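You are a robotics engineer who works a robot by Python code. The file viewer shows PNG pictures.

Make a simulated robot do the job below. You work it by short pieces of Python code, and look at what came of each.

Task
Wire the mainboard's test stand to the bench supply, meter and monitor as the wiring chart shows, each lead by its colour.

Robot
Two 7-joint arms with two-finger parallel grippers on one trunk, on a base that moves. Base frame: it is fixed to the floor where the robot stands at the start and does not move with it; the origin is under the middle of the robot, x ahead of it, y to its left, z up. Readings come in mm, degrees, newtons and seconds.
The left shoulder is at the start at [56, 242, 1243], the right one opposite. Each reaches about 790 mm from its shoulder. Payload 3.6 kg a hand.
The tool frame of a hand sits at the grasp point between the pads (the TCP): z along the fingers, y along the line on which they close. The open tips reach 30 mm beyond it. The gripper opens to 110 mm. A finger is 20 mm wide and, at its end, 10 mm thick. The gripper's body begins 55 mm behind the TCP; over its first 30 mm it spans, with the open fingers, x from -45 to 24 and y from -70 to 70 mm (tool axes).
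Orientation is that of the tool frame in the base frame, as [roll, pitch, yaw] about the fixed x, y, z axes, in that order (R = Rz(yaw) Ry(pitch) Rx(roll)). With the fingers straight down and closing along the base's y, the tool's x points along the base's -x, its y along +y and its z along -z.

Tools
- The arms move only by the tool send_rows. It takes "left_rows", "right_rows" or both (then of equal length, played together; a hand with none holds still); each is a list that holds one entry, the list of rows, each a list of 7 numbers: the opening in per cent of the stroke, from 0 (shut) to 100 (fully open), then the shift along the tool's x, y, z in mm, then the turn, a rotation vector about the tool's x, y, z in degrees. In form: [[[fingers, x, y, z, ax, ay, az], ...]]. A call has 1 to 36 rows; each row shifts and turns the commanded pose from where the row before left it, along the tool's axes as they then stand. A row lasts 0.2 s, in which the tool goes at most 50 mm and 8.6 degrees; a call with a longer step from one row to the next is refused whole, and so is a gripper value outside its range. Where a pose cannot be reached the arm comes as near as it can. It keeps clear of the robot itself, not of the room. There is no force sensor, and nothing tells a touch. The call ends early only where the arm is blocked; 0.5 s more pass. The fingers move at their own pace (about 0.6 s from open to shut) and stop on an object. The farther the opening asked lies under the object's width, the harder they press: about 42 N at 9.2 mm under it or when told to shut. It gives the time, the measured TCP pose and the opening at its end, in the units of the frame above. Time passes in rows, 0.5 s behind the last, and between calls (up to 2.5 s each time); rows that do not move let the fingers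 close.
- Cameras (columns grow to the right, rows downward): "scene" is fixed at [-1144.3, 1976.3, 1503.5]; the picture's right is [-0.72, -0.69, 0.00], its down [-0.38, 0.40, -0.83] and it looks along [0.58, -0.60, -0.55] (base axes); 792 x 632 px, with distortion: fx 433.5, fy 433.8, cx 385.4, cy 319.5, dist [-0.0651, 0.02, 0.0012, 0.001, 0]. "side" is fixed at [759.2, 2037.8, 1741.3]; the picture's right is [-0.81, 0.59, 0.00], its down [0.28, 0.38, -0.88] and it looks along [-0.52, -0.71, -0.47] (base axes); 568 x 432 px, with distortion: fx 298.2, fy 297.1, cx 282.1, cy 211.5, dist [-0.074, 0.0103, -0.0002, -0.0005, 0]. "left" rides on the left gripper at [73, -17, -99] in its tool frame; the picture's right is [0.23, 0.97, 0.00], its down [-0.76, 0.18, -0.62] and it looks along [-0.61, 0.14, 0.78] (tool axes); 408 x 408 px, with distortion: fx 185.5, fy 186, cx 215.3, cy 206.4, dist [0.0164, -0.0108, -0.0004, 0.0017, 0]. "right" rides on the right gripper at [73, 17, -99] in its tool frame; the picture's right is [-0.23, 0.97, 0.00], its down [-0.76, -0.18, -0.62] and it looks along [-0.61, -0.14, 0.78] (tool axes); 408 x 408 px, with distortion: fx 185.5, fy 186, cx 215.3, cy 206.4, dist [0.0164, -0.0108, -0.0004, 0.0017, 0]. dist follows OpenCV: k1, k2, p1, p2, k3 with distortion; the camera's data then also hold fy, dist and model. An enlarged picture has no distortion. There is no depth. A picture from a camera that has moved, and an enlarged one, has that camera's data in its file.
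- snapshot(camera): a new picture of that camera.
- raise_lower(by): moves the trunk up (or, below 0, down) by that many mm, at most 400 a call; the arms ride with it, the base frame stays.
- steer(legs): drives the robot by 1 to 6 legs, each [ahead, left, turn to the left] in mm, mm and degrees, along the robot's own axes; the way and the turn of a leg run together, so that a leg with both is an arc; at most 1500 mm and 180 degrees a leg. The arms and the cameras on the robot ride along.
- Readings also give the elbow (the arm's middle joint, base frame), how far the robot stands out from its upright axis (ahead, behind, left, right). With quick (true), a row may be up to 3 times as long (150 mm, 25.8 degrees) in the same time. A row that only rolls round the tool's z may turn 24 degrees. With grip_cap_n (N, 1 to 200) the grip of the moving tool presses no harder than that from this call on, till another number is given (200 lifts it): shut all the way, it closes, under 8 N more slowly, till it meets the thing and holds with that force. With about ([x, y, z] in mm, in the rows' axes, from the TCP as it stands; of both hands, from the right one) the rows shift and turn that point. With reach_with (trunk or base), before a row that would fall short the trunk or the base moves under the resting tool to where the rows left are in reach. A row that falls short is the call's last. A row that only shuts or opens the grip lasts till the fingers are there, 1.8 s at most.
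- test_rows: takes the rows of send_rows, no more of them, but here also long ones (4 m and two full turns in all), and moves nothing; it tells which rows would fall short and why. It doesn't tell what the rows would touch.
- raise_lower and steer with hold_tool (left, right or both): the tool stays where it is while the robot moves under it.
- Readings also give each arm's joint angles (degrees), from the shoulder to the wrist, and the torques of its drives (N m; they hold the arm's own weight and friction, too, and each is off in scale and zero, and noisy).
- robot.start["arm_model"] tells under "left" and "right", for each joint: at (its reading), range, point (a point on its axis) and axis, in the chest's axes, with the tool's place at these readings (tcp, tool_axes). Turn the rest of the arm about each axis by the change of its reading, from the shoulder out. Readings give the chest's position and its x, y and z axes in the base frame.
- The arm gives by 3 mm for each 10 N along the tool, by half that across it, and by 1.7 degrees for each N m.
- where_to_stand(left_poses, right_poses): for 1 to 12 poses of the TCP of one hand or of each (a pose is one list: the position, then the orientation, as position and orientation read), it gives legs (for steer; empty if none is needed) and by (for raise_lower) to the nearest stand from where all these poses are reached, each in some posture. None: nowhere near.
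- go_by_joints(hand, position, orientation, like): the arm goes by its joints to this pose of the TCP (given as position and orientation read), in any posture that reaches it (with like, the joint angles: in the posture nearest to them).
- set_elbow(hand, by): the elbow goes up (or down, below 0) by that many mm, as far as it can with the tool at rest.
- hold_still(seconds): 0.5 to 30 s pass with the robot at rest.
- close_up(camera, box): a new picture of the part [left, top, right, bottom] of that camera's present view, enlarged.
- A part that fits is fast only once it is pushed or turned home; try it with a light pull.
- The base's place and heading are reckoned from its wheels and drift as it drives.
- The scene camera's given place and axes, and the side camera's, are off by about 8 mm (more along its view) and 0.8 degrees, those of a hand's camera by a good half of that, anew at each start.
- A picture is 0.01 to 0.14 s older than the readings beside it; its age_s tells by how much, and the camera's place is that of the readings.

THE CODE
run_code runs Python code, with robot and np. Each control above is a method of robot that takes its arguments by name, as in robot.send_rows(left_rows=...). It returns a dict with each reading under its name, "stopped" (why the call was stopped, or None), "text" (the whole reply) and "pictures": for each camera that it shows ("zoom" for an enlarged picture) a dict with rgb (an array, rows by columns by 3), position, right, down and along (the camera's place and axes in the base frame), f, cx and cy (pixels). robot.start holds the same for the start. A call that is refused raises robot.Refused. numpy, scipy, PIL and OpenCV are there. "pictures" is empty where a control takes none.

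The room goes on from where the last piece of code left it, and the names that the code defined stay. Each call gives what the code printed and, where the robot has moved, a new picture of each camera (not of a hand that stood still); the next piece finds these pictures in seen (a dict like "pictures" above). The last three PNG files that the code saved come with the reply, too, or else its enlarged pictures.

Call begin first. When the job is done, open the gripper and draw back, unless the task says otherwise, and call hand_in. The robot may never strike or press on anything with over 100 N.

Request:
begin()

```text
The code runs in /workdir/runs/start0.
time: 0.0
left_position: [410.9, -26.1, 1158.3]
left_orientation: [-179.9, -0.1, 180.0]
left_grip_width: 110.0
left_joint angles: [119.5, 7.9, -98.5, 92.9, 144.8, -101.4, 113.5]
left_joint torques: [14.39, 1.33, 7.68, -2.63, -0.02, 0.17, -0.07]
left_elbow: [342.2, 256.0, 1364.6]
right_position: [299.4, -368.0, 1240.3]
right_orientation: [-180.0, -0.1, -179.8]
right_grip_width: 109.9
right_joint angles: [20.9, 134.3, -1.1, 124.6, 163.9, -95.5, 52.4]
right_joint torques: [5.19, 12.32, 3.02, -2.82, 0.05, -0.05, -0.06]
right_elbow: [25.3, -465.1, 1460.3]
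trunk travel left (down, up): [-358.0, 405.0]
robot x, y, heading: [2.4, 2.7, -0.0]
stands out: [467.0, 274.0, 312.0, 543.0]
chest position: [36.2, 0.8, 1244.9]
chest axes: [[0.9949, 0.0, -0.1006], [0.0, 1.0, 0.0002], [0.1006, -0.0002, 0.9949]]
at 0 s; pictures: scene, right, left, side
```

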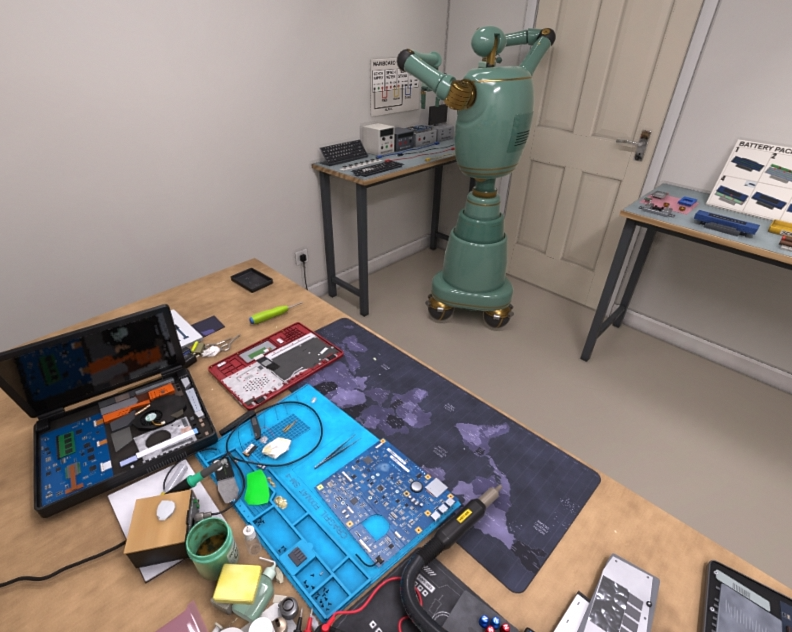

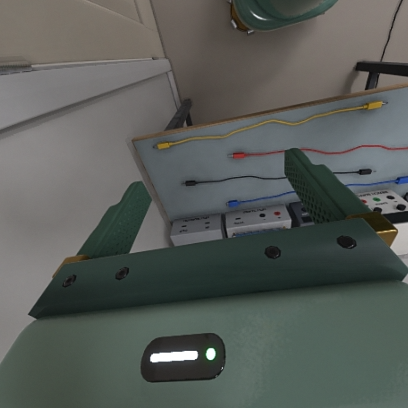

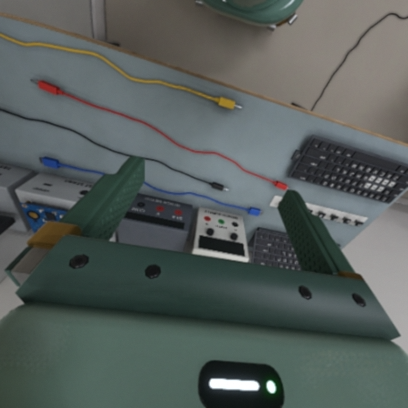

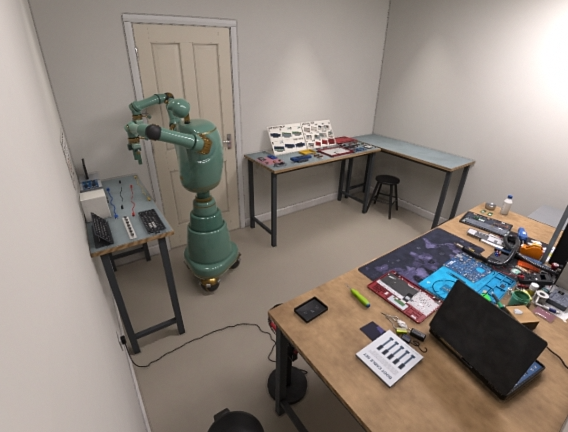

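```python
import numpy as np, cv2
from PIL import Image
print(robot.start.keys())
print(robot.start['arm_model'])
for k,v in robot.start['pictures'].items():
    print(k,{a:(b if a!='rgb' else b.shape) for a,b in v.items()})
r=robot.close_up(camera='scene',box=[360,50,460,130])
Image.fromarray(r['pictures']['zoom']['rgb']).save('a.png')
print(r['text'])
r=robot.close_up(camera='scene',box=[340,100,470,190])
Image.fromarray(r['pictures']['zoom']['rgb']).save('b.png')
r=robot.close_up(camera='side',box=[60,150,190,260])
Image.fromarray(r['pictures']['zoom']['rgb']).save('c.png')
```

```text
dict_keys(['stopped', 'text', 'time', 'left_position', 'left_orientation', 'left_grip_width', 'left_joint angles', 'left_joint torques', 'left_elbow', 'right_position', 'right_orientation', 'right_grip_width', 'right_joint angles', 'right_joint torques', 'right_elbow', 'trunk travel left (down, up)', 'robot x, y, heading', 'stands out', 'chest position', 'chest axes', 'pictures', 'arm_model'])
{'left': {'at': [119.47, 7.88, -98.53, 92.93, 144.8, -101.44, 113.53], 'range': [[-66.0, 170.0], [-23.0, 147.0], [-147.0, 147.0], [2.0, 144.0], [-164.0, 164.0], [-164.0, 164.0], [-172.0, 172.0]], 'point': [[19.5, 173.9, 0.2], [19.5, 241.9, 0.2], [100.2, 254.8, 45.8], [294.1, 256.2, 150.5], [333.0, 167.9, 156.6], [361.7, -25.1, 139.6], [367.2, -25.1, 84.9]], 'axis': [[0.0, -1.0, 0.0002], [-0.4923, 0.0002, 0.8704], [-0.8622, -0.1373, -0.4877], [0.4692, 0.1467, -0.8708], [-0.1467, 0.9854, 0.087], [-0.8401, 0.3457, 0.4181], [-0.1001, 0.0003, 0.995]], 'slides': [False, False, False, False, False, False, False], 'tcp': [380.7, -25.1, -49.5], 'tool_axes': [[-0.995, -0.0002, -0.1001], [-0.0002, 1.0, -0.0003], [0.1001, -0.0003, -0.995]]}, 'right': {'at': [20.92, 134.28, -1.07, 124.59, 163.86, -95.49, 52.39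], 'range': [[-66.0, 170.0], [-23.0, 147.0], [-147.0, 147.0], [2.0, 144.0], [-164.0, 164.0], [-164.0, 164.0], [-172.0, 172.0]], 'point': [[19.5, -173.5, 0.3], [19.5, -241.5, 0.3], [-3.9, -308.5, 61.3], [-31.0, -465.2, 213.8], [62.8, -446.1, 227.2], [241.8, -368.7, 210.3], [247.4, -368.6, 155.6]], 'axis': [[0.0, -1.0, 0.0002], [-0.9339, 0.0, -0.3575], [-0.2496, -0.7158, 0.6522], [-0.2385, 0.6982, 0.675], [0.9144, 0.3956, -0.0862], [0.7344, -0.5265, -0.4282], [0.1012, 0.0004, -0.9949]], 'slides': [False, False, False, False, False, False, False], 'tcp': [261.1, -368.6, 21.3], 'tool_axes': [[-0.9949, -0.0025, -0.1012], [-0.0025, 1.0, 0.0001], [0.1012, 0.0004, -0.9949]]}}
scene {'position': array([-1144.3,  1976.3,  1503.5]), 'right': array([-0.7237, -0.6901,  0.    ]), 'down': array([-0.3799,  0.3984, -0.8348]), 'along': array([ 0.5761, -0.6042, -0.5505]), 'f': 433.5, 'cx': 385.4, 'cy': 319.5, 'fy': 433.8, 'dist': array([-0.0651,  0.02  ,  0.0012,  0.001 ,  0.    ]), 'model': 'radial', 'age_s': 0.032, 'rgb': (632, 792, 3)}
right {'position': array([ 225.4, -352.2, 1337.2]), 'right': array([0.2247, 0.9744, 0.0012]), 'down': array([ 0.7614, -0.1763,  0.6238]), 'along': array([ 0.6081, -0.1392, -0.7815]), 'f': 185.5, 'cx': 215.3, 'cy': 206.4, 'fy': 186.0, 'dist': array([ 0.0164, -0.0108, -0.0004,  0.0017,  0.    ]), 'model': 'radial', 'age_s': 0.031, 'rgb': (408, 408, 3)}
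left {'position': array([ 338.3,  -42.9, 1255.2]), 'right': array([-2.279e-01,  9.737e-01,  2.000e-04]), 'down': array([0.7612, 0.1781, 0.6235]), 'along': array([ 0.6071,  0.1422, -0.7818]), 'f': 185.5, 'cx': 215.3, 'cy': 206.4, 'fy': 186.0, 'dist': array([ 0.0164, -0.0108, -0.0004,  0.0017,  0.    ]), 'model': 'radial', 'age_s': 0.021, 'rgb': (408, 408, 3)}
side {'position': array([ 759.2, 2037.8, 1741.3]), 'right': array([-0.8076,  0.5898,  0.    ]), 'down': array([ 0.2755,  0.3772, -0.8842]), 'along': array([-0.5215, -0.7141, -0.4671]), 'f': 298.2, 'cx': 282.1, 'cy': 211.5, 'fy': 297.1, 'dist': array([-0.074 ,  0.0103, -0.0002, -0.0005,  0.    ]), 'model': 'radial', 'age_s': 0.038, 'rgb': (432, 568, 3)}
7.47 times; it has an f, cx and cy of its own
at 0 s; pictures: a.png, b.png, c.png
```

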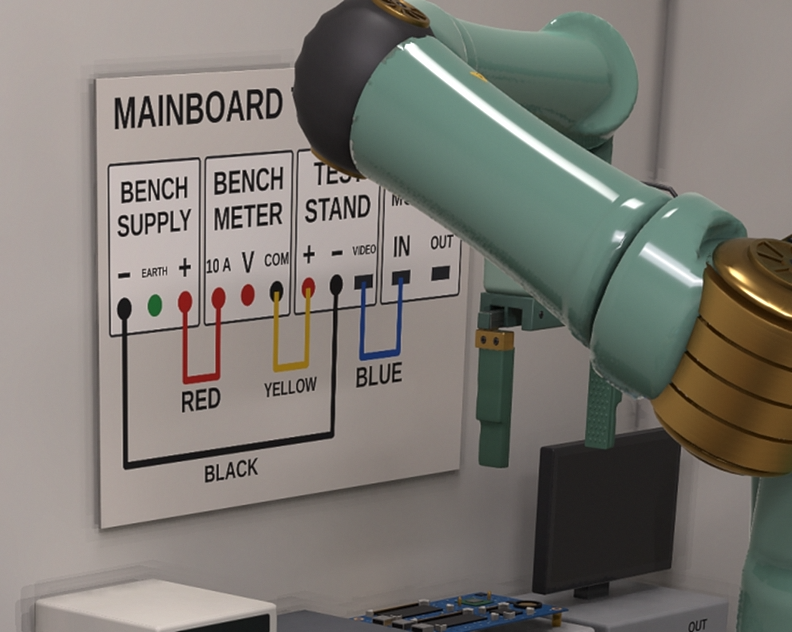

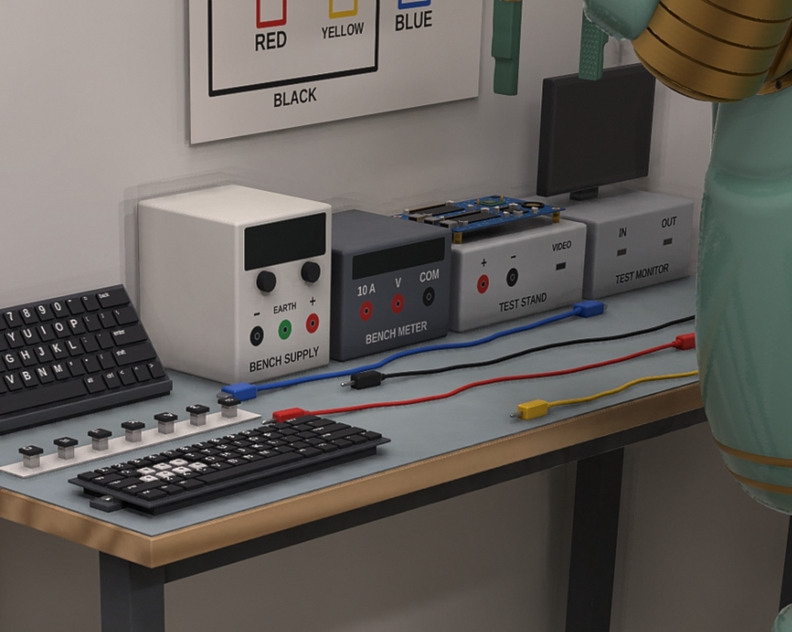

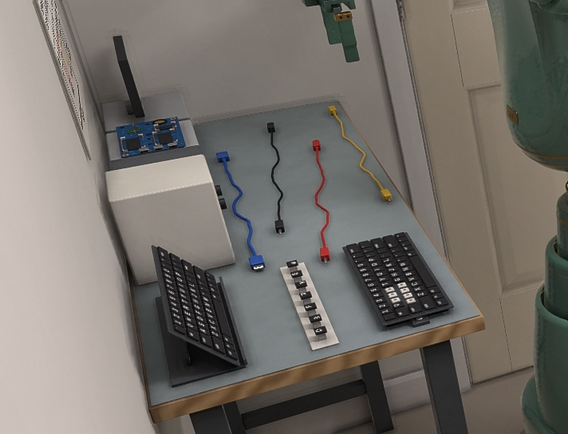

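```python
from scipy.spatial.transform import Rotation as Rot
import pickle
def Rm(o): return Rot.from_euler('xyz',o,degrees=True).as_matrix()
def eul(R): return Rot.from_matrix(R).as_euler('xyz',degrees=True)
np.set_printoptions(precision=2,suppress=True,linewidth=160)
def ray(p,u,v):
    if 'dist' in p and p['dist'] is not None:
        K=np.array([[p['f'],0,p['cx']],[0,p.get('fy',p['f']),p['cy']],[0,0,1]])
        x,y=cv2.undistortPoints(np.array([[[u,v]]],float),K,np.array(p['dist']))[0,0]
    else:
        x=(u-p['cx'])/p['f']; y=(v-p['cy'])/p.get('fy',p['f'])
    d=np.array(p['right'])*x+np.array(p['down'])*y+np.array(p['along'])
    return np.array(p['position'],float),d/np.linalg.norm(d)
def onz(p,u,v,z):
    o,d=ray(p,u,v); return o+d*(z-o[2])/d[2]
def onx(p,u,v,x):
    o,d=ray(p,u,v); return o+d*(x-o[0])/d[0]
def tri(rs):
    A=np.zeros((3,3));b=np.zeros(3)
    for o,d in rs:
        M=np.eye(3)-np.outer(d,d);A+=M;b+=M@o
    X=np.linalg.solve(A,b)
    return X,[float(np.linalg.norm(np.cross(X-o,d))) for o,d in rs]
def proj(p,X):
    d=np.array(X,float)-p['position']
    x,y,z=d@p['right'],d@p['down'],d@p['along']
    x/=z;y/=z
    if 'dist' in p:
        k1,k2,p1,p2,k3=p['dist'];r2=x*x+y*y;s=1+k1*r2+k2*r2*r2
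        x,y=x*s+2*p1*x*y+p2*(r2+2*x*x),y*s+p1*(r2+2*y*y)+2*p2*x*y
    return np.array([p['f']*x+p['cx'],p.get('fy',p['f'])*y+p['cy']])
def zoom(cam,box,name=None):
    r=robot.close_up(camera=cam,box=[int(round(b)) for b in box]); p=r['pictures']['zoom']
    if name: Image.fromarray(p['rgb']).save(name)
    return p
zl=zoom('left',[20,20,330,270],'a.png')
print({a:(b if a!='rgb' else b.shape) for a,b in zl.items()})
zr=zoom('right',[130,60,408,250],'b.png')
print({a:(b if a!='rgb' else b.shape) for a,b in zr.items()})
S=robot.start['pictures']
for l,r_ in [((228,103),(375,105)),((48,87),(238,156)),((50,162),(234,204)),((217,186),(365,172))]:
    print(tri([ray(S['left'],*l),ray(S['right'],*r_)]))
```

```text
{'position': array([ 338.3,  -42.9, 1255.2]), 'right': array([-0.23,  0.97,  0.  ]), 'down': array([0.76, 0.18, 0.62]), 'along': array([ 0.61,  0.14, -0.78]), 'f': 241.4, 'cx': 259.9, 'cy': 285.7, 'age_s': 0.021, 'rgb': (408, 408, 3)}
{'position': array([ 225.4, -352.2, 1337.2]), 'right': array([0.22, 0.97, 0.  ]), 'down': array([ 0.76, -0.18,  0.62]), 'along': array([ 0.61, -0.14, -0.78]), 'f': 273.0, 'cx': 125.3, 'cy': 279.1, 'age_s': 0.031, 'rgb': (408, 408, 3)}
(array([399.99,  -2.01, 838.86]), [1.4106179584323666, 1.4106179584324514])
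(array([ 450.  , -338.31,  844.04]), [1.4768307014981736, 1.4768307014980906])
(array([ 610.99, -376.37,  849.35]), [1.4786415914084199, 1.4786415914082052])
(array([589.51,  21.64, 839.84]), [3.116322385846357, 3.1163223858462334])
at 0 s; pictures: a.png, b.png
```

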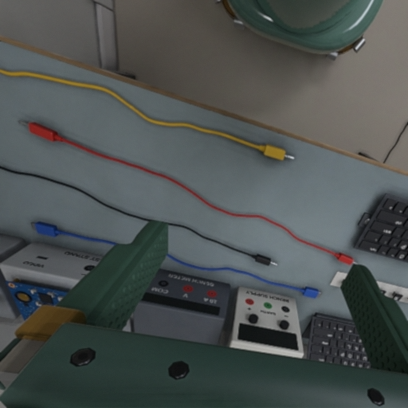

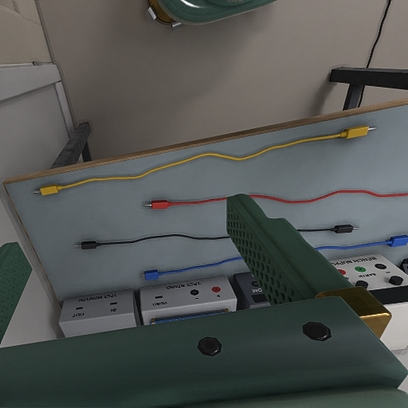

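```python
ST=dict(robot.start)
def upd(r):
    for k,v in r.items():
        if k not in('pictures',): ST[k]=v
    if r.get('stopped'): print('STOPPED:',r['stopped'])
    return r
def pose(h): return np.array(ST[h+'_position'],float),Rm(ST[h+'_orientation'])
GR={'left':100,'right':100}
def Rt(tilt=0,yaw=0,roll=0):
    # fingers down, camera toward -x ; tilt: fingers point to +x ; then yaw about z
    R0=np.array([[-1,0,0],[0,1,0],[0,0,-1.]])
    return Rot.from_euler('z',yaw,degrees=True).as_matrix()@Rot.from_euler('x',roll,degrees=True).as_matrix()@Rot.from_euler('y',-tilt,degrees=True).as_matrix()@R0
def mkrows(p0,R0,way,g,step=35,astep=7):
    rows=[]
    for (p1,R1) in way:
        p1=np.array(p1,float)
        rv=Rot.from_matrix(R0.T@R1).as_rotvec()
        n=int(max(1,np.ceil(np.linalg.norm(p1-p0)/step),np.ceil(np.degrees(np.linalg.norm(rv))/astep)))
        Rc=R0.copy();dR=Rot.from_rotvec(rv/n).as_matrix()
        for i in range(n):
            d=Rc.T@(p1-p0)/n
            rows.append([float(g)]+[float(a) for a in d]+[float(a) for a in np.degrees(rv/n)])
            Rc=Rc@dR
        p0,R0=p1,R1
    return rows
def show(h):
    print(h,'pos',np.array(ST[h+'_position']),'ori',np.array(ST[h+'_orientation']),'grip',ST[h+'_grip_width'],'J',np.array(ST[h+'_joint angles']),'elbow',ST[h+'_elbow'])
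def test(h,way):
    p0,R0=pose(h)
    rows=mkrows(p0,R0,way,GR[h],step=45,astep=8)
    r=robot.test_rows(**{h+'_rows':[rows[:36]]}); return r['text']
def move(h,way,g=None,step=35,astep=7,**kw):
    if g is not None: GR[h]=g
    p0,R0=pose(h)
    rows=mkrows(p0,R0,way,GR[h],step,astep)
    for i in range(0,len(rows),36):
        r=upd(robot.send_rows(**{h+'_rows':[rows[i:i+36]]},**kw))
        if r.get('stopped'): break
    p,R=pose(h)
    print(h,'at',p,'err',p-np.array(way[-1][0]),'aerr',np.degrees(Rot.from_matrix(R@way[-1][1].T).as_rotvec()),'grip',ST[h+'_grip_width'])
    return r
print(Rt(30))
print(test('left',[([480,0,1030],Rt(25))]))
print(test('right',[([480,-330,1030],Rt(25))]))
```

```text
[[-0.87  0.    0.5 ]
 [ 0.    1.    0.  ]
 [-0.5   0.   -0.87]]
every row is in reach
every row is in reach
at 0 s; pictures: scene, side
```

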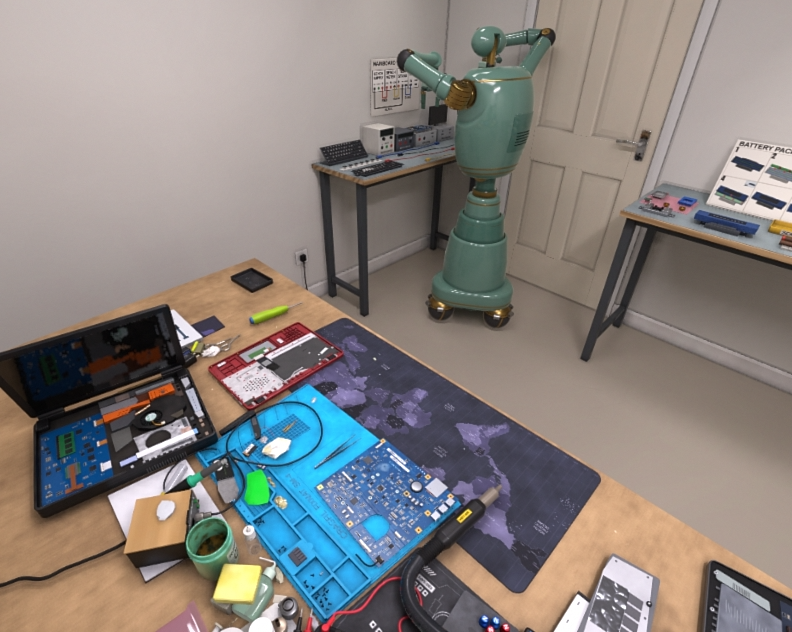

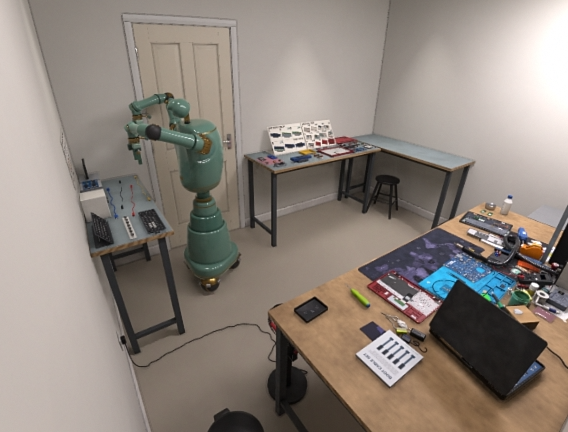

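```python
sc=S['scene'];sd=S['side']
print('door bottom',onz(sc,510,275,0),onz(sc,590,308,0),'skirting',onz(sc,700,362,0))
print('front wall',onz(sc,400,259,0),onz(sc,320,297,0))
print('side',onz(sd,180,246,0),onz(sd,240,228,0))
print('table corners',onz(S['right'],132,141,835),onz(S['right'],400,87,835),onz(S['right'],170,221,835))
print('left cam table',onz(S['left'],105,46,835),onz(S['left'],400,140,835))
print('supply front bottom',onz(S['left'],197,207,835),onz(S['left'],242,216,835))
r=move('left',[([480,0,1030],Rt(25))]);show('left')
```

```text
door bottom [ 171.15 -759.28    0.  ] [-459.21 -714.96    0.  ] skirting [-1149.74  -583.28     0.  ]
front wall [ 951.47 -390.98    0.  ] [946.86 432.81   0.  ]
side [ 118.16 -627.63    0.  ] [-562.86 -581.16    0.  ]
table corners [ 346.12 -610.28  835.  ] [372.26  46.57 835.  ] [ 645.48 -620.2   835.  ]
left cam table [ 366.64 -230.9   835.  ] [385.88 392.66 835.  ]
supply front bottom [678.88 -17.74 835.  ] [682.26 120.44 835.  ]
left at [ 480.     0.8 1028.7] err [ 0.   0.8 -1.3] aerr [0.18 0.1  0.08] grip 110.0
left pos [ 480.     0.8 1028.7] ori [179.8  24.9 180. ] grip 110.0 J [ 106.7   10.7 -109.6  102.3   95.9  -85.7  121.9] elbow [365.0, 272.1, 1293.5]
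at 2 s; pictures: scene, left, side
```

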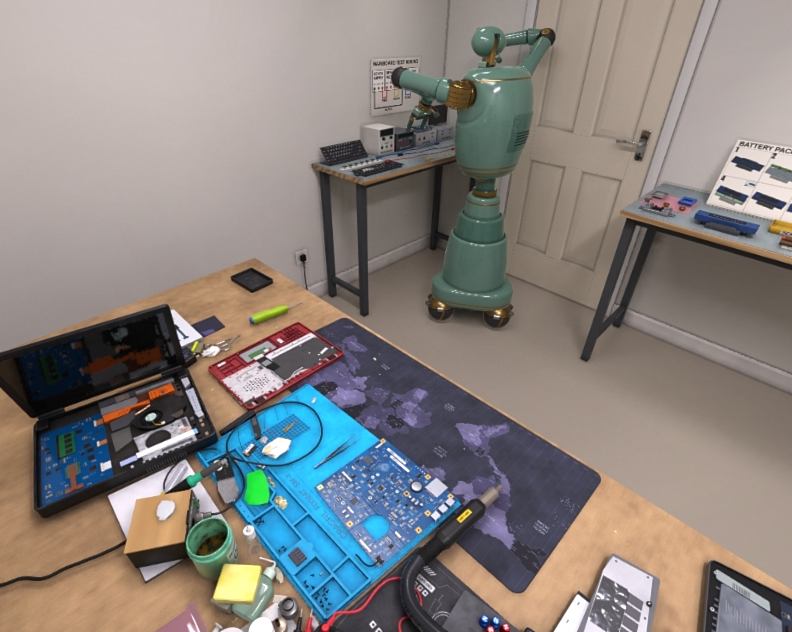

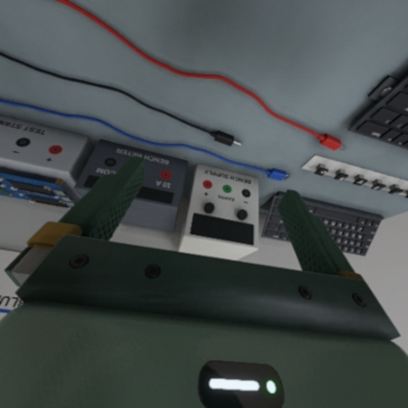

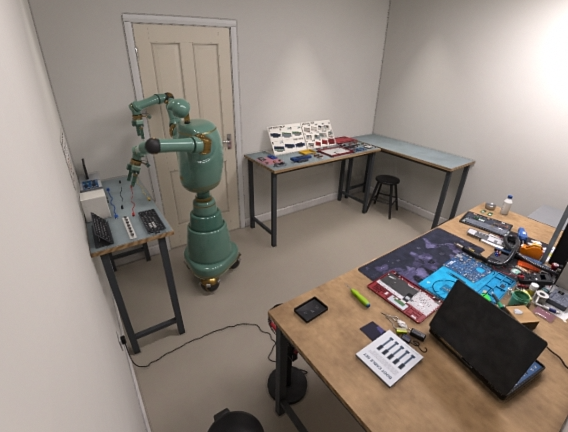

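```python
zoom('scene',[365,50,435,120],'a.png')
z1=zoom('left',[180,150,280,250]);z2=zoom('left',[90,130,190,230]);z3=zoom('left',[205,110,275,180]);z4=zoom('left',[0,100,100,200])
def grid(ims,name,rot=False,cols=2):
    ims=[(i['rgb'] if isinstance(i,dict) else i) for i in ims]
    if rot: ims=[i[::-1,::-1] for i in ims]
    h=max(i.shape[0] for i in ims);w=max(i.shape[1] for i in ims)
    rows=(len(ims)+cols-1)//cols
    G=np.zeros((rows*h,cols*w,3),np.uint8)
    for k,i in enumerate(ims): G[(k//cols)*h:(k//cols)*h+i.shape[0],(k%cols)*w:(k%cols)*w+i.shape[1]]=i
    Image.fromarray(G).save(name)
grid([z1,z2,z3,z4],'b.png',rot=True)
```

```text
at 2 s; pictures: a.png, b.png
```

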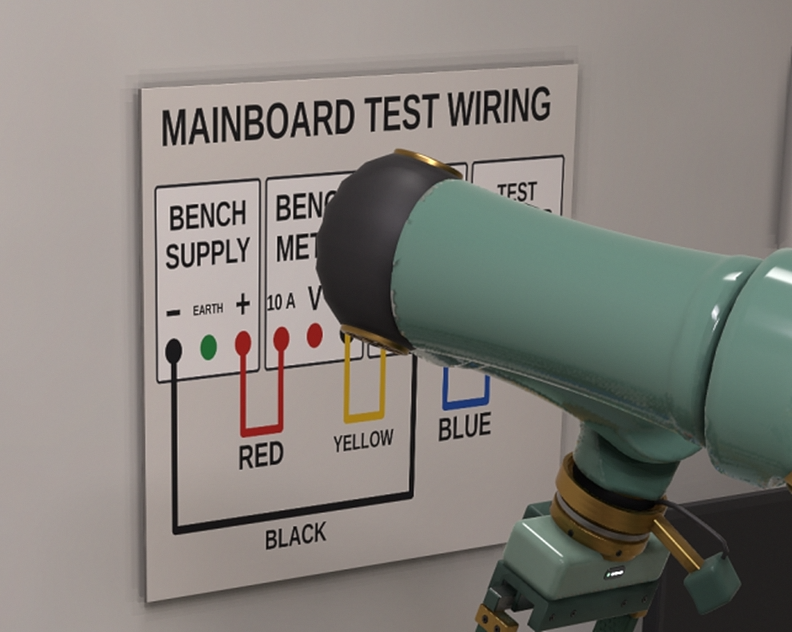

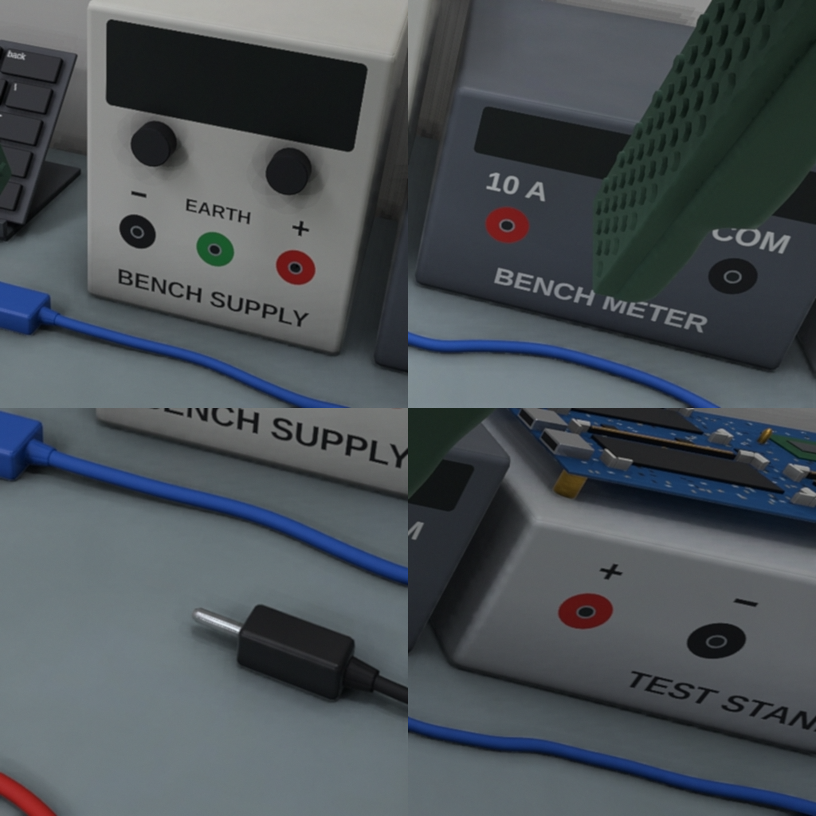

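```python
def snap(h):
    r=robot.snapshot(camera=h); return r['pictures'][h]
def z2f(z,u,v): return u,v
V0=snap('left')
A={'sup+':(z1,(407-295,407-267)),'supE':(z1,(407-215,407-249)),'sup-':(z1,(407-137,407-231)),
   '10A':(z2,(407-99,407-225)),'COM':(z2,(407-325,407-276)),'st+':(z4,(407-177,407-203)),'st-':(z4,(407-308,407-232))}
print(z1['position'],z1['right'].tolist())
r=move('left',[([560,30,930],Rt(30))]);show('left')
V1=snap('left')
zz=[zoom('left',[150,130,290,270]),zoom('left',[10,110,150,250])]
grid(zz,'a.png')
```

```text
[ 373.2  -16.8 1087.7] [-0.2086, 0.9736, -0.0932]
left at [560.5  29.7 930.1] err [ 0.5 -0.3  0.1] aerr [-0.09  0.   -0.15] grip 110.0
left pos [560.5  29.7 930.1] ori [-179.9   30.   179.9] grip 110.0 J [  92.    11.2 -112.7   84.4   75.5  -72.7  109.3] elbow [363.2, 274.9, 1214.2]
at 3 s; pictures: scene, left, side, a.png
```

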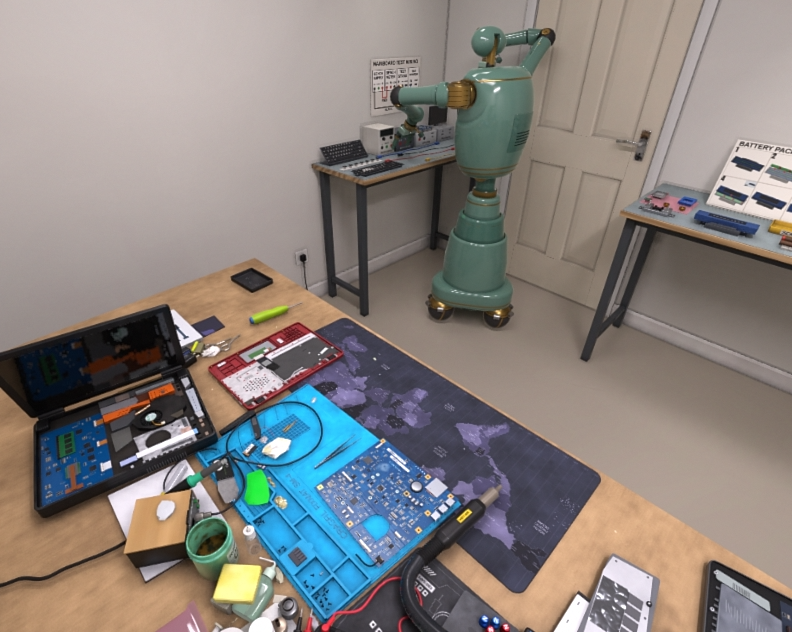

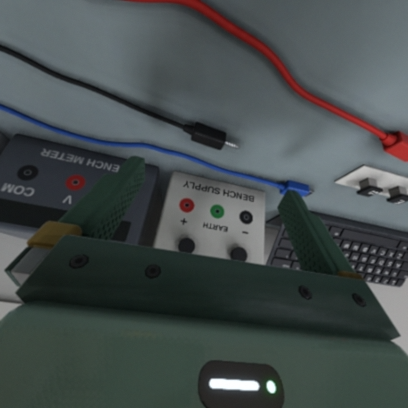

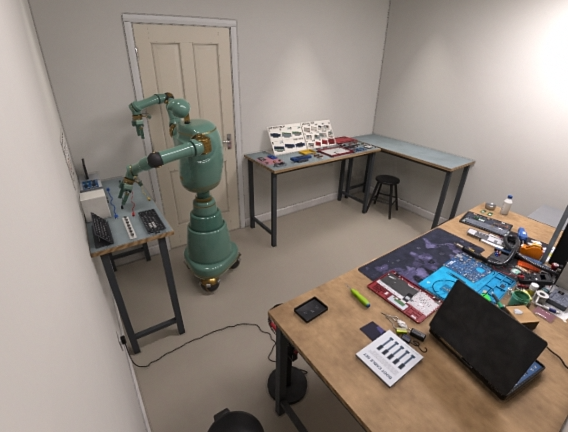

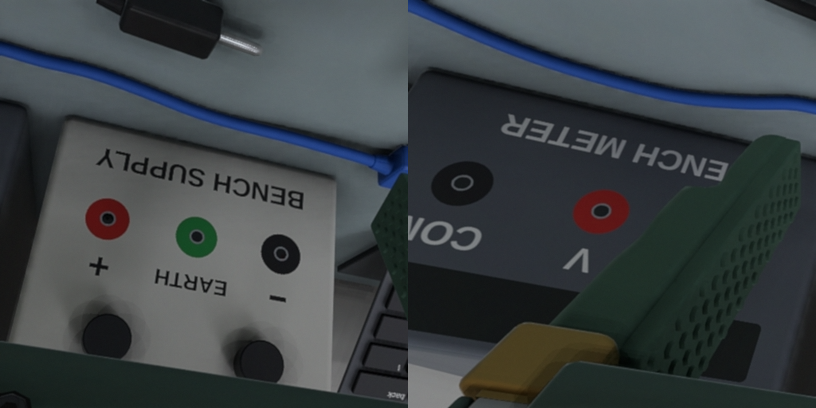

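```python
B={'sup+':(zz[0],(107.5,218.5)),'supE':(zz[0],(196.5,236.5)),'sup-':(zz[0],(281,254)),'COM':(zz[1],(54,183))}
SK={}
for k in B:
    X,e=tri([ray(A[k][0],*A[k][1]),ray(B[k][0],*B[k][1])]);print(k,X,e);SK[k]=X
xf=np.mean([SK[k][0] for k in SK])
for k in ['10A','st+','st-']:
    SK[k]=onx(A[k][0],*A[k][1],xf);print(k,SK[k])
SK['V']=onx(zz[1],193,211,xf);print(SK['V'])
# mount of stated camera in tool frame
p,R=pose('left')
def camR(c): 
    M=np.array([c['right'],c['down'],c['along']]).T
    u,s,vt=np.linalg.svd(M);return u@vt
print(R.T@(V1['position']-p),R.T@camR(V1))
def rectx(z,X,half=14,res=0.1):
    n=int(2*half/res)+1
    a=np.linspace(-half,half,n)
    yy,zz_=np.meshgrid(-a,-a)
    P=np.stack([np.full_like(yy,X[0]),X[1]+yy,X[2]+zz_],-1)
    d=P-z['position'];Rc=camR(z);c=d@Rc
    u=z['f']*c[...,0]/c[...,2]+z['cx'];v=z['f']*c[...,1]/c[...,2]+z['cy']
    return cv2.remap(z['rgb'],u.astype('f4'),v.astype('f4'),cv2.INTER_CUBIC)
def zat(h,V,X,half=30):
    u,v=proj(V,X);W=V['rgb'].shape[1];H=V['rgb'].shape[0]
    if not(4<u<W-4 and 4<v<H-4): return None
    l=int(min(max(u-half,0),W-2*half));t=int(min(max(v-half,0),H-2*half))
    return zoom(h,[l,t,l+2*half,t+2*half])
ims=[rectx(zat('left',V1,SK[k]),SK[k]) for k in ['sup-','supE','sup+','V','COM']]
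grid(ims,'a.png',cols=3)
```

```text
sup+ [661.25  11.17 896.87] [0.4935872049025635, 0.49358720490251035]
supE [663.55  49.55 896.71] [0.29060654948439674, 0.29060654948439807]
sup- [665.41  88.41 897.01] [0.20952871993294986, 0.2095287199329171]
COM [ 653.38 -157.27  896.18] [0.4955975233649449, 0.4955975233652493]
10A [660.9  -65.46 894.59]
st+ [ 660.9  -247.91  888.61]
st- [ 660.9  -297.4   887.31]
[ 660.9  -115.17  893.8 ]
[ 72.91 -17.27 -97.83] [[ 0.23 -0.76 -0.61]
 [ 0.97  0.18  0.14]
 [-0.   -0.62  0.78]]
at 3 s; pictures: a.png
```

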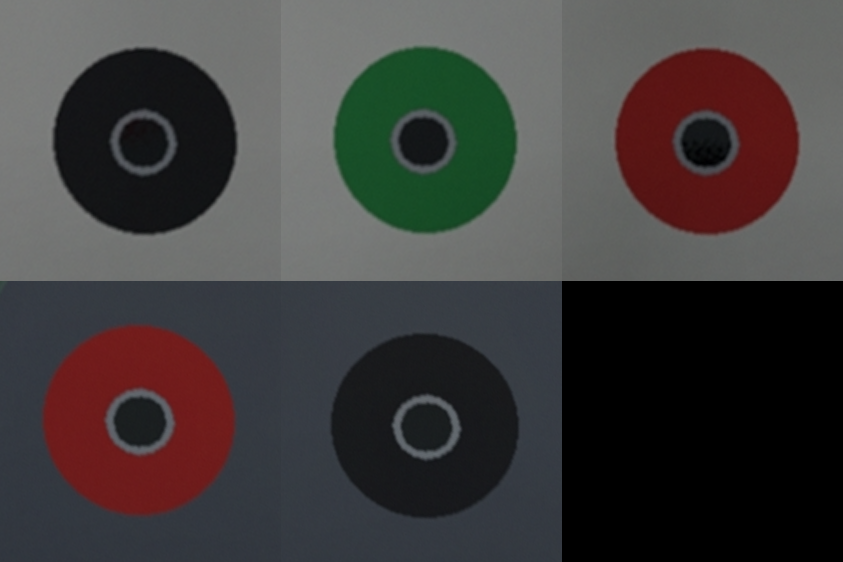

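```python
from scipy import ndimage as ndi
from scipy.optimize import least_squares
def ringtpl(res=0.1,r0=2.9,w=0.35):
    a=np.arange(-50,51)*res;r=np.hypot(*np.meshgrid(a,a))
    t=np.exp(-((r-r0)/w)**2/2);m=(r<4.6)&(r>1.6)
    t=(t-t[m].mean())*m
    return t.astype('f4'),m.astype('f4')
TPL,TM=ringtpl()
def findring(z,X,half=14):
    im=rectx(z,X,half).astype('f4');g=im.min(2)
    c=cv2.matchTemplate(g,TPL,cv2.TM_CCORR)
    s1=cv2.matchTemplate(g,TM,cv2.TM_CCORR);s2=cv2.matchTemplate(g*g,TM,cv2.TM_CCORR)
    var=np.maximum(s2-s1*s1/TM.sum(),1e-3)+TM.sum()*4
    c=c/np.sqrt(var*(TPL**2).sum())
    j,i=np.unravel_index(c.argmax(),c.shape)
    if not(0<i<c.shape[1]-1 and 0<j<c.shape[0]-1): return None,0
    di=0.5*(c[j,i-1]-c[j,i+1])/(c[j,i-1]-2*c[j,i]+c[j,i+1]);dj=0.5*(c[j-1,i]-c[j+1,i])/(c[j-1,i]-2*c[j,i]+c[j+1,i])
    P=np.array([X[0],X[1]+half-(i+di+50)*0.1,X[2]+half-(j+dj+50)*0.1])
    return P,float(c[j,i])
OBS=[];VIEWS=[]
def observe(h,keys=None,verbose=True):
    V=snap(h);p,R=pose(h);vid=len(VIEWS);VIEWS.append(dict(h=h,cp=np.array(V['position']),cR=camR(V),p=p,R=R,V=V))
    out=[]
    for k in (keys or SKR):
        X=SK[k];u,v=proj(V,X)
        if (X-V['position'])@V['along']<30 or not(10<u<398 and 10<v<275): continue
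        z=zat(h,V,X,30)
        P,c=findring(z,X,16)
        if P is not None and c>0.72:
            d=(P-z['position'])@camR(z)
            OBS.append((vid,k,d[:2]/d[2]));out.append('%s %s %.2f'%(k,P[1:],c))
    if verbose: print(' off',R.T@(V['position']-p),'|',' ; '.join(out))
    return V
SKR=['sup-','supE','sup+','10A','V','COM','st+','st-']
observe('left')
for P_,R_ in [([575,60,925],Rt(38,15)),([570,-20,930],Rt(30,30)),([560,-30,960],Rt(20,0,15)),([580,-70,930],Rt(35,-25)),([585,-110,920],Rt(35,0))]:
    print(test('left',[(P_,R_)]))
    move('left',[(P_,R_)]);observe('left')
show('left')
```

```text
off [ 72.91 -17.27 -97.83] | sup- [ 88.1  896.79] 0.97 ; supE [ 49.35 896.61] 0.96 ; sup+ [ 10.81 896.61] 0.95 ; V [-115.13  893.76] 0.95 ; COM [-157.79  895.62] 0.95
every row is in reach
left at [575.4  59.6 925.9] err [ 0.4 -0.4  0.9] aerr [-0.3  -0.08  0.25] grip 110.0
 off [ 71.74 -17.04 -97.3 ] | sup- [ 88.68 897.55] 0.95 ; supE [ 49.92 897.39] 0.96 ; 10A [-66.42 895.99] 0.95
every row is in reach
left at [567.8 -18.7 929.5] err [-2.2  1.3 -0.5] aerr [ 0.03  0.13 -0.35] grip 110.0
 off [ 72.55 -19.4  -97.58] | sup- [ 90.35 897.24] 0.96 ; supE [ 51.19 897.12] 0.96 ; sup+ [ 11.97 897.26] 0.97 ; V [-112.57  894.31] 0.91
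every row is in reach
left at [561.7 -31.8 959.8] err [ 1.7 -1.8 -0.2] aerr [ 0.44 -0.15 -0.06] grip 110.0
 off [ 72.41 -17.02 -96.68] | sup- [ 87.1  897.25] 0.95 ; supE [ 48.62 897.12] 0.95 ; sup+ [ 10.01 897.19] 0.95 ; 10A [-66.2  894.79] 0.97 ; COM [-157.8   896.33] 0.94
every row is in reach
left at [581.  -70.2 930.5] err [ 1.  -0.2  0.5] aerr [ 0.02 -0.34  0.32] grip 110.0
 off [ 73.47 -16.23 -98.64] | supE [ 48.81 899.43] 0.94 ; sup+ [ 10.15 899.38] 0.95 ; 10A [-66.82 897.68] 0.97 ; V [-114.42  896.57] 0.96 ; COM [-157.91  898.29] 0.95 ; st- [-303.54  892.07] 0.86
every row is in reach
left at [ 583.2 -109.   918.7] err [-1.8  1.  -1.3] aerr [0.  0.4 0. ] grip 110.0
 off [ 72.89 -17.5  -98.27] | sup- [ 90.79 899.09] 0.95 ; supE [ 51.56 898.86] 0.94 ; 10A [-64.11 897.3 ] 0.97 ; V [-111.18  896.31] 0.97 ; COM [-157.89  897.71] 0.94 ; st+ [-247.81  893.42] 0.89 ; st- [-298.2   892.32] 0.86
left pos [ 583.2 -109.   918.7] ori [ 180.    34.6 -180. ] grip 110.0 J [  80.   -15.4 -102.4   48.3   69.2  -74.8  100.5] elbow [336.5, 133.0, 1156.3]
at 9 s; pictures: scene, left, side, 078_zoom.png, 079_zoom.png, 080_zoom.png
```

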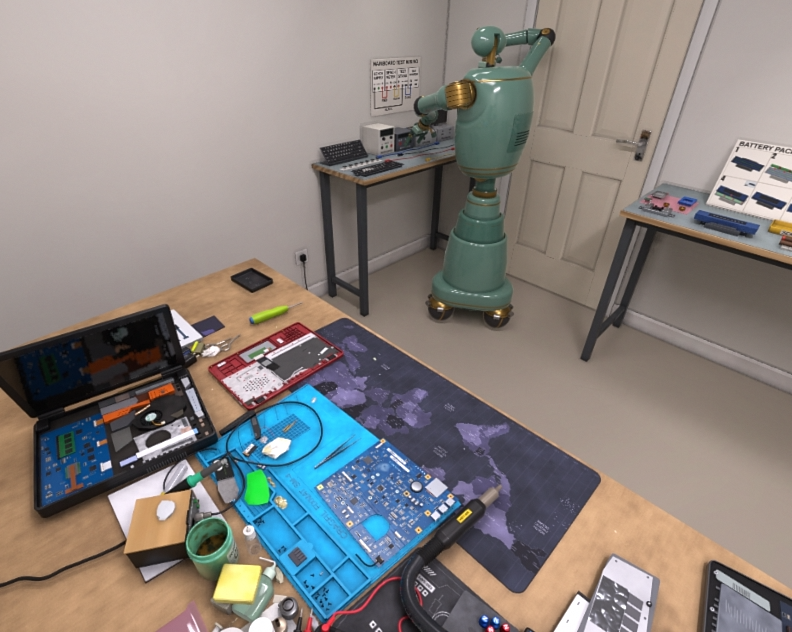

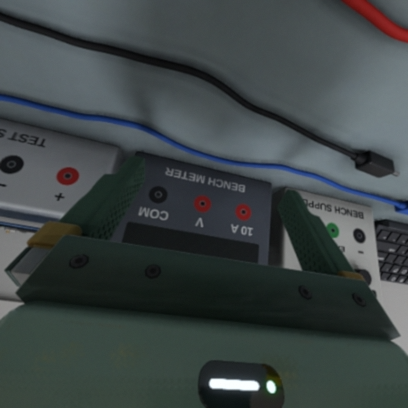

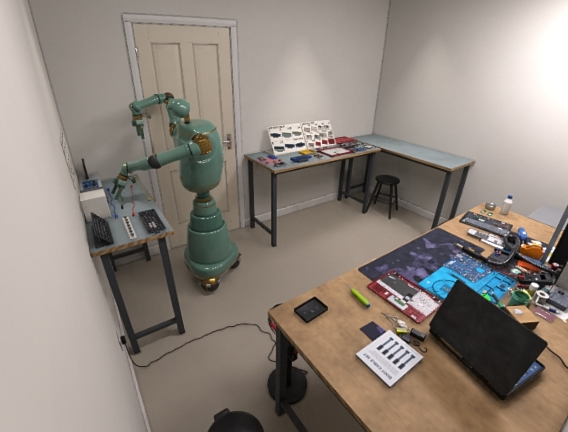

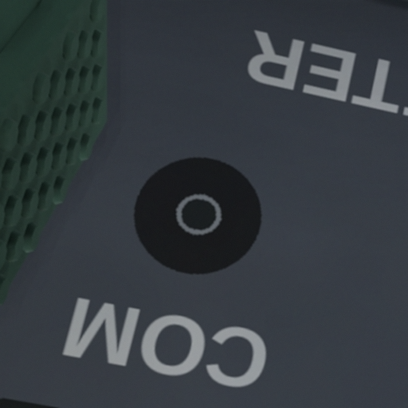

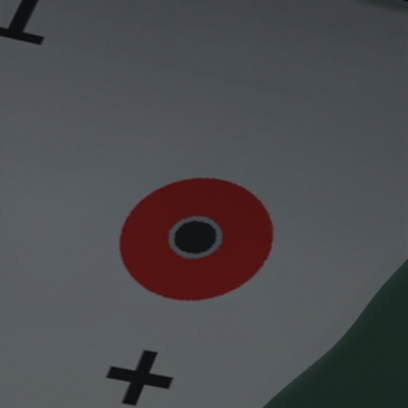

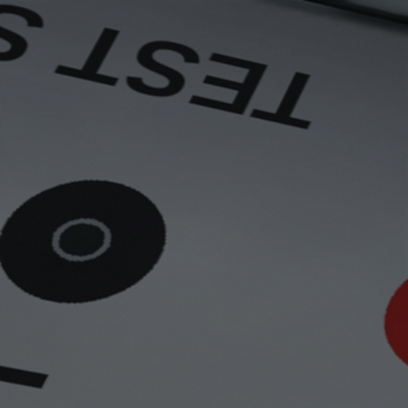

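```python
r=robot.snapshot(camera='left');print(r.keys(),r['text']);print(r['pictures']['left']['position'],r['pictures']['left']['along'].tolist())
print(VIEWS[-1]['cp'],ST['left_position'])
for i in range(3):
    r=upd(robot.hold_still(seconds=0.5));V=snap('left');p,R=pose('left')
    print(r['left_position'],r['left_orientation'],V['position'],V['along'].tolist(),R.T@(V['position']-p),r['left_joint angles'],r['chest position'],r['robot x, y, heading'])
print(r['text'])
```

```text
dict_keys(['stopped', 'text', 'taken', 'pictures']) taken
[ 467.4 -126.5  958.2] [0.9432, 0.1446, -0.2991]
[ 467.4 -126.5  958.2] [583.2, -109.0, 918.7]
[584.1, -108.8, 919.6] [-180.0, 34.6, -179.9] [ 467.9 -126.8  958.6] [0.9437, 0.1434, -0.2983] [ 73.53 -17.8  -98.1 ] [80.1, -15.4, -102.3, 48.1, 69.1, -74.7, 100.3] [36.1, -1.4, 1245.5] [2.4, 2.7, -0.0]
[584.2, -108.8, 919.6] [-180.0, 34.6, -179.9] [ 467.9 -126.8  958.6] [0.9437, 0.1434, -0.2982] [ 73.61 -17.8  -98.16] [80.1, -15.4, -102.3, 48.1, 69.1, -74.7, 100.3] [36.1, -1.5, 1245.5] [2.4, 2.7, -0.0]
[584.2, -108.7, 919.6] [179.9, 34.6, -179.9] [ 467.7 -127.2  958.6] [0.9437, 0.1435, -0.298] [ 73.78 -18.13 -98.31] [80.1, -15.4, -102.3, 48.1, 69.1, -74.7, 100.3] [36.1, -1.5, 1245.5] [2.4, 2.7, -0.0]
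time: 10.6
left_position: [584.2, -108.7, 919.6]
left_orientation: [179.9, 34.6, -179.9]
left_grip_width: 110.0
left_joint angles: [80.1, -15.4, -102.3, 48.1, 69.1, -74.7, 100.3]
left_joint torques: [15.69, -2.55, 5.77, -0.22, -0.49, 0.0, -0.12]
left_elbow: [339.8, 131.8, 1156.8]
right_position: [299.6, -368.8, 1239.1]
right_orientation: [179.9, -0.1, -179.8]
right_grip_width: 109.9
right_joint angles: [20.8, 134.3, -1.0, 124.6, 163.8, -95.4, 52.4]
right_joint torques: [4.98, 11.99, 3.12, -2.9, 0.08, -0.04, -0.02]
right_elbow: [26.5, -461.9, 1461.3]
trunk travel left (down, up): [-358.0, 405.0]
robot x, y, heading: [2.4, 2.7, -0.0]
stands out: [609.0, 274.0, 307.0, 543.0]
chest position: [36.1, -1.5, 1245.5]
chest axes: [[0.9949, 0.0, -0.1005], [0.0, 1.0, 0.0002], [0.1005, -0.0002, 0.9949]]
at 11 s; pictures: scene, side
```

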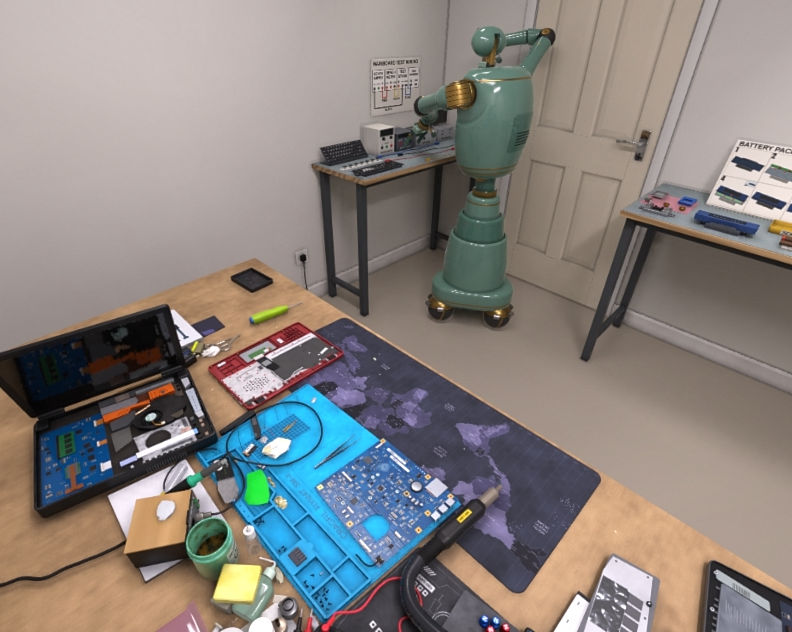

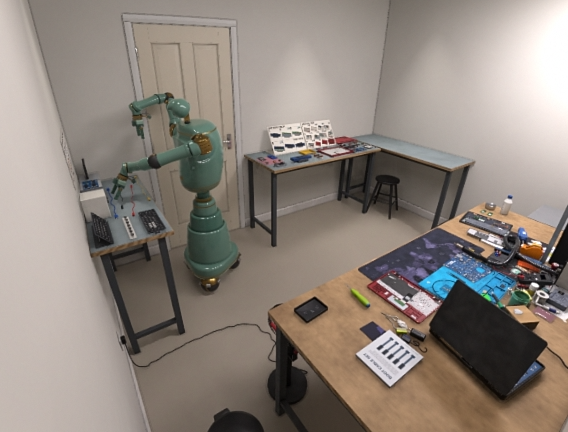

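```python
DEL={'left':np.zeros(6),'right':np.zeros(6)}
def truecam(cp,cR,d):
    return cp+cR@d[:3], cR@Rot.from_rotvec(np.radians(d[3:])).as_matrix()
def bundle(hands,sp=0.4,sa=0.1,so=0.0004,free=True,pr=True):
    obs=[o for o in OBS if VIEWS[o[0]]['h'] in hands]
    keys=sorted({o[1] for o in obs});vids=sorted({o[0] for o in obs})
    nh=len(hands);nk=len(keys)
    x0=np.concatenate([DEL[h] for h in hands]+[SK[k] for k in keys]+([np.zeros(6*len(vids))] if free else []))
    def un(x): return {h:x[6*i:6*i+6] for i,h in enumerate(hands)},{k:x[6*nh+3*i:6*nh+3*i+3] for i,k in enumerate(keys)},({v:x[6*nh+3*nk+6*i:6*nh+3*nk+6*i+6] for i,v in enumerate(vids)} if free else {v:np.zeros(6) for v in vids})
    def f(x):
        D,P,E=un(x);res=[];C={}
        for v in vids:
            W=VIEWS[v];C[v]=truecam(W['cp'],W['cR'],D[W['h']]+E[v])
        for v,k,uv in obs:
            c=(P[k]-C[v][0])@C[v][1];res+=list((c[:2]/c[2]-uv)/so)
        for h in hands: res+=list(D[h]/[4,4,4,.5,.5,.5])
        if free:
            for v in vids: res+=list(E[v]/np.array([sp]*3+[sa]*3))
        return np.array(res)
    s=least_squares(f,x0,loss='soft_l1',f_scale=3);D,P,E=un(s.x)
    cov=np.linalg.inv(s.jac.T@s.jac);sd=np.sqrt(np.diag(cov))
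    if pr:
        print('rms obs',np.sqrt(np.mean(s.fun[:2*len(obs)]**2))*so*1000,'mrad');print(D,sd[:6*nh])
        for i,k in enumerate(keys):print(k,P[k],sd[6*nh+3*i:6*nh+3*i+3])
        if free: print(np.array([E[v] for v in vids]))
    return D,P,E
bundle(['left'],free=False);bundle(['left']);
```

```text
rms obs 1.6439682045553856 mrad
{'left': array([ 1.03, -5.15, -0.53, -0.27, -0.23, -0.68])} [0.22 0.38 0.12 0.07 0.06 0.03]
10A [655.63 -65.99 894.63] [0.21 0.21 0.27]
COM [ 651.72 -158.29  894.53] [0.3  0.2  0.26]
V [ 655.12 -113.26  894.01] [0.35 0.21 0.27]
st+ [ 675.9  -258.9   886.02] [13269630.29  8343286.22  4242393.65]
st- [ 649.05 -289.72  894.27] [0.51 0.34 0.3 ]
sup+ [659.15  10.1  894.11] [0.27 0.22 0.27]
sup- [660.61  86.22 894.49] [0.33 0.27 0.29]
supE [659.85  48.17 894.35] [0.28 0.22 0.27]
code10:22: RuntimeWarning: invalid value encountered in sqrt
  cov=np.linalg.inv(s.jac.T@s.jac);sd=np.sqrt(np.diag(cov))
rms obs 0.061698273064333925 mrad
{'left': array([ 0.24, -4.53, -0.39, -0.02, -0.34, -0.48])} [0.65 1.48 0.86 0.15 0.21 0.18]
10A [655.57 -67.43 894.19] [0.97 0.93 1.53]
COM [ 652.01 -159.8   894.13] [1.3  0.94 1.59]
V [ 653.74 -113.6   894.19] [1.09 0.92 1.54]
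st+ [1778.28 -960.09  524.8 ] [nan nan nan]
st- [ 646.94 -289.39  894.05] [2.45 2.03 1.81]
sup+ [658.47   8.82 894.27] [1.02 0.96 1.52]
sup- [661.46  85.01 894.26] [1.31 1.06 1.57]
supE [659.98  46.93 894.25] [1.14 0.98 1.54]
[[-0.29  0.31  0.46 -0.09 -0.    0.01]
 [-0.   -0.23 -0.35  0.05 -0.04  0.04]
 [ 0.19 -0.1   0.61  0.03  0.06 -0.  ]
 [ 0.13  0.34 -0.97 -0.07  0.01 -0.05]
 [ 0.04 -0.27 -0.16  0.06 -0.01 -0.03]
 [-0.07 -0.08  0.26  0.02 -0.04  0.02]]
at 11 s; pictures: none, as the robot has not moved
```

```python
D,P,E=bundle(['left'],pr=False)
DEL['left']=D['left']
for k in P:
    if k!='st+': SK[k]=P[k]
SK['st+']=np.array([648,-243,894.1])
move('left',[([520,-20,1000],Rt(25)),([470,150,1050],Rt(15))]);show('left')
print(test('right',[([450,-340,1080],Rt(20)),([560,-320,930],Rt(33))]))
move('right',[([450,-340,1080],Rt(20))]);show('right');print(ST['stands out'])
```

```text
left at [ 469.8  149.7 1048.7] err [-0.2 -0.3 -1.3] aerr [-0.48 -0.3  -0.03] grip 110.0
left pos [ 469.8  149.7 1048.7] ori [-179.5   15.3 -179.9] grip 110.0 J [ 99.   40.2 -95.7 114.6 105.8 -97.6 105.6] elbow [312.4, 423.0, 1252.4]
every row is in reach
right at [ 449.1 -339.6 1080. ] err [-0.9  0.4  0. ] aerr [-0.  -0.   0.2] grip 109.9
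right pos [ 449.1 -339.6 1080. ] ori [-180.    20.  -179.8] grip 109.9 J [-24.2 126.   17.3 121.9 105.9 -54.2  66.8] elbow [175.8, -487.9, 1394.4]
[497.0, 274.0, 483.0, 568.0]
at 15 s; pictures: scene, right, left, side
```

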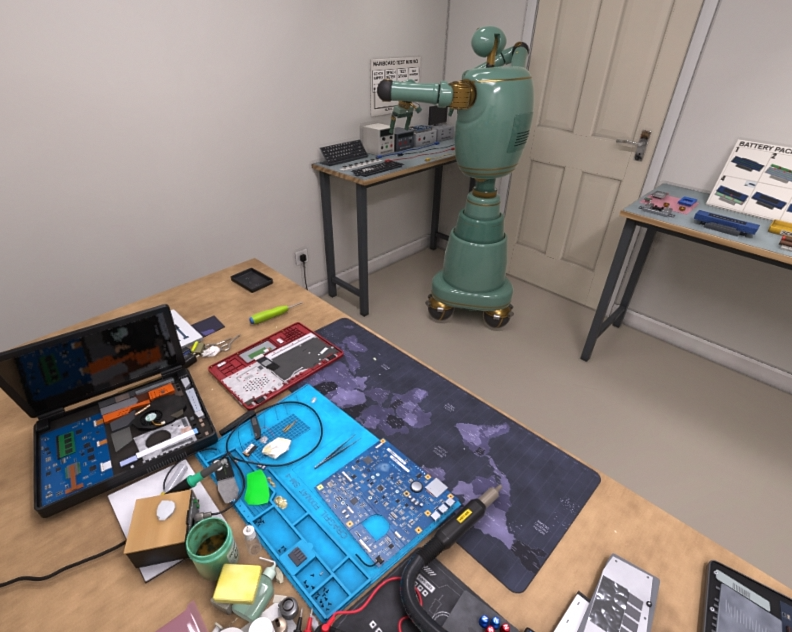

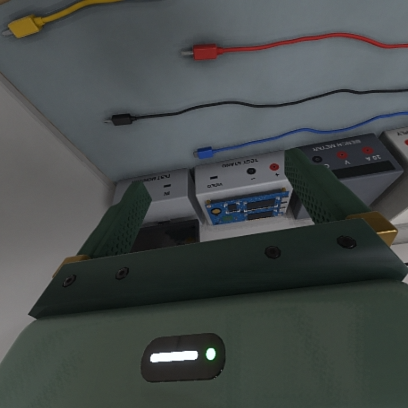

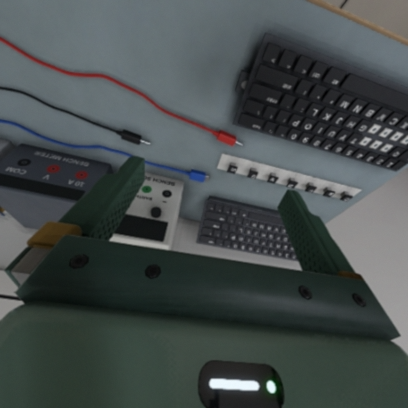

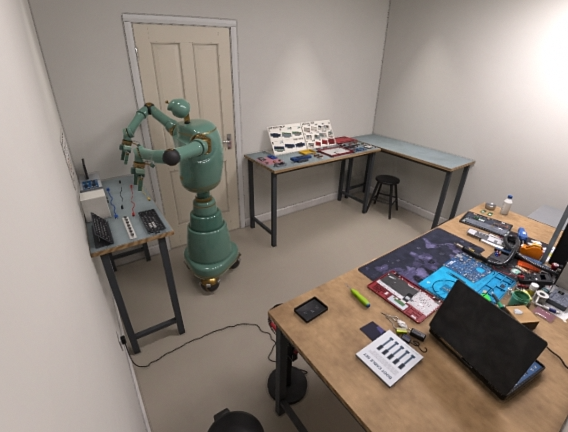

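```python
za=zoom('scene',[480,230,660,370],'a.png');zb=zoom('side',[150,170,300,280],'b.png')
for uv in [(165,57),(150,5),(168,75),(176,100),(180,105)]: print(uv,onz(S['right'],*uv,0))
im=cv2.resize(S['right']['rgb'][:200,60:260],None,fx=4,fy=4,interpolation=cv2.INTER_CUBIC);Image.fromarray(im).save('c.png')
```

```text
(165, 57) [ 162.18 -626.28    0.  ]
(150, 5) [ -43.83 -621.55    0.  ]
(168, 75) [ 243.07 -640.91    0.  ]
(176, 100) [ 374.75 -640.31   -0.  ]
(180, 105) [ 406.9  -625.19    0.  ]
at 15 s; pictures: a.png, b.png, c.png
```

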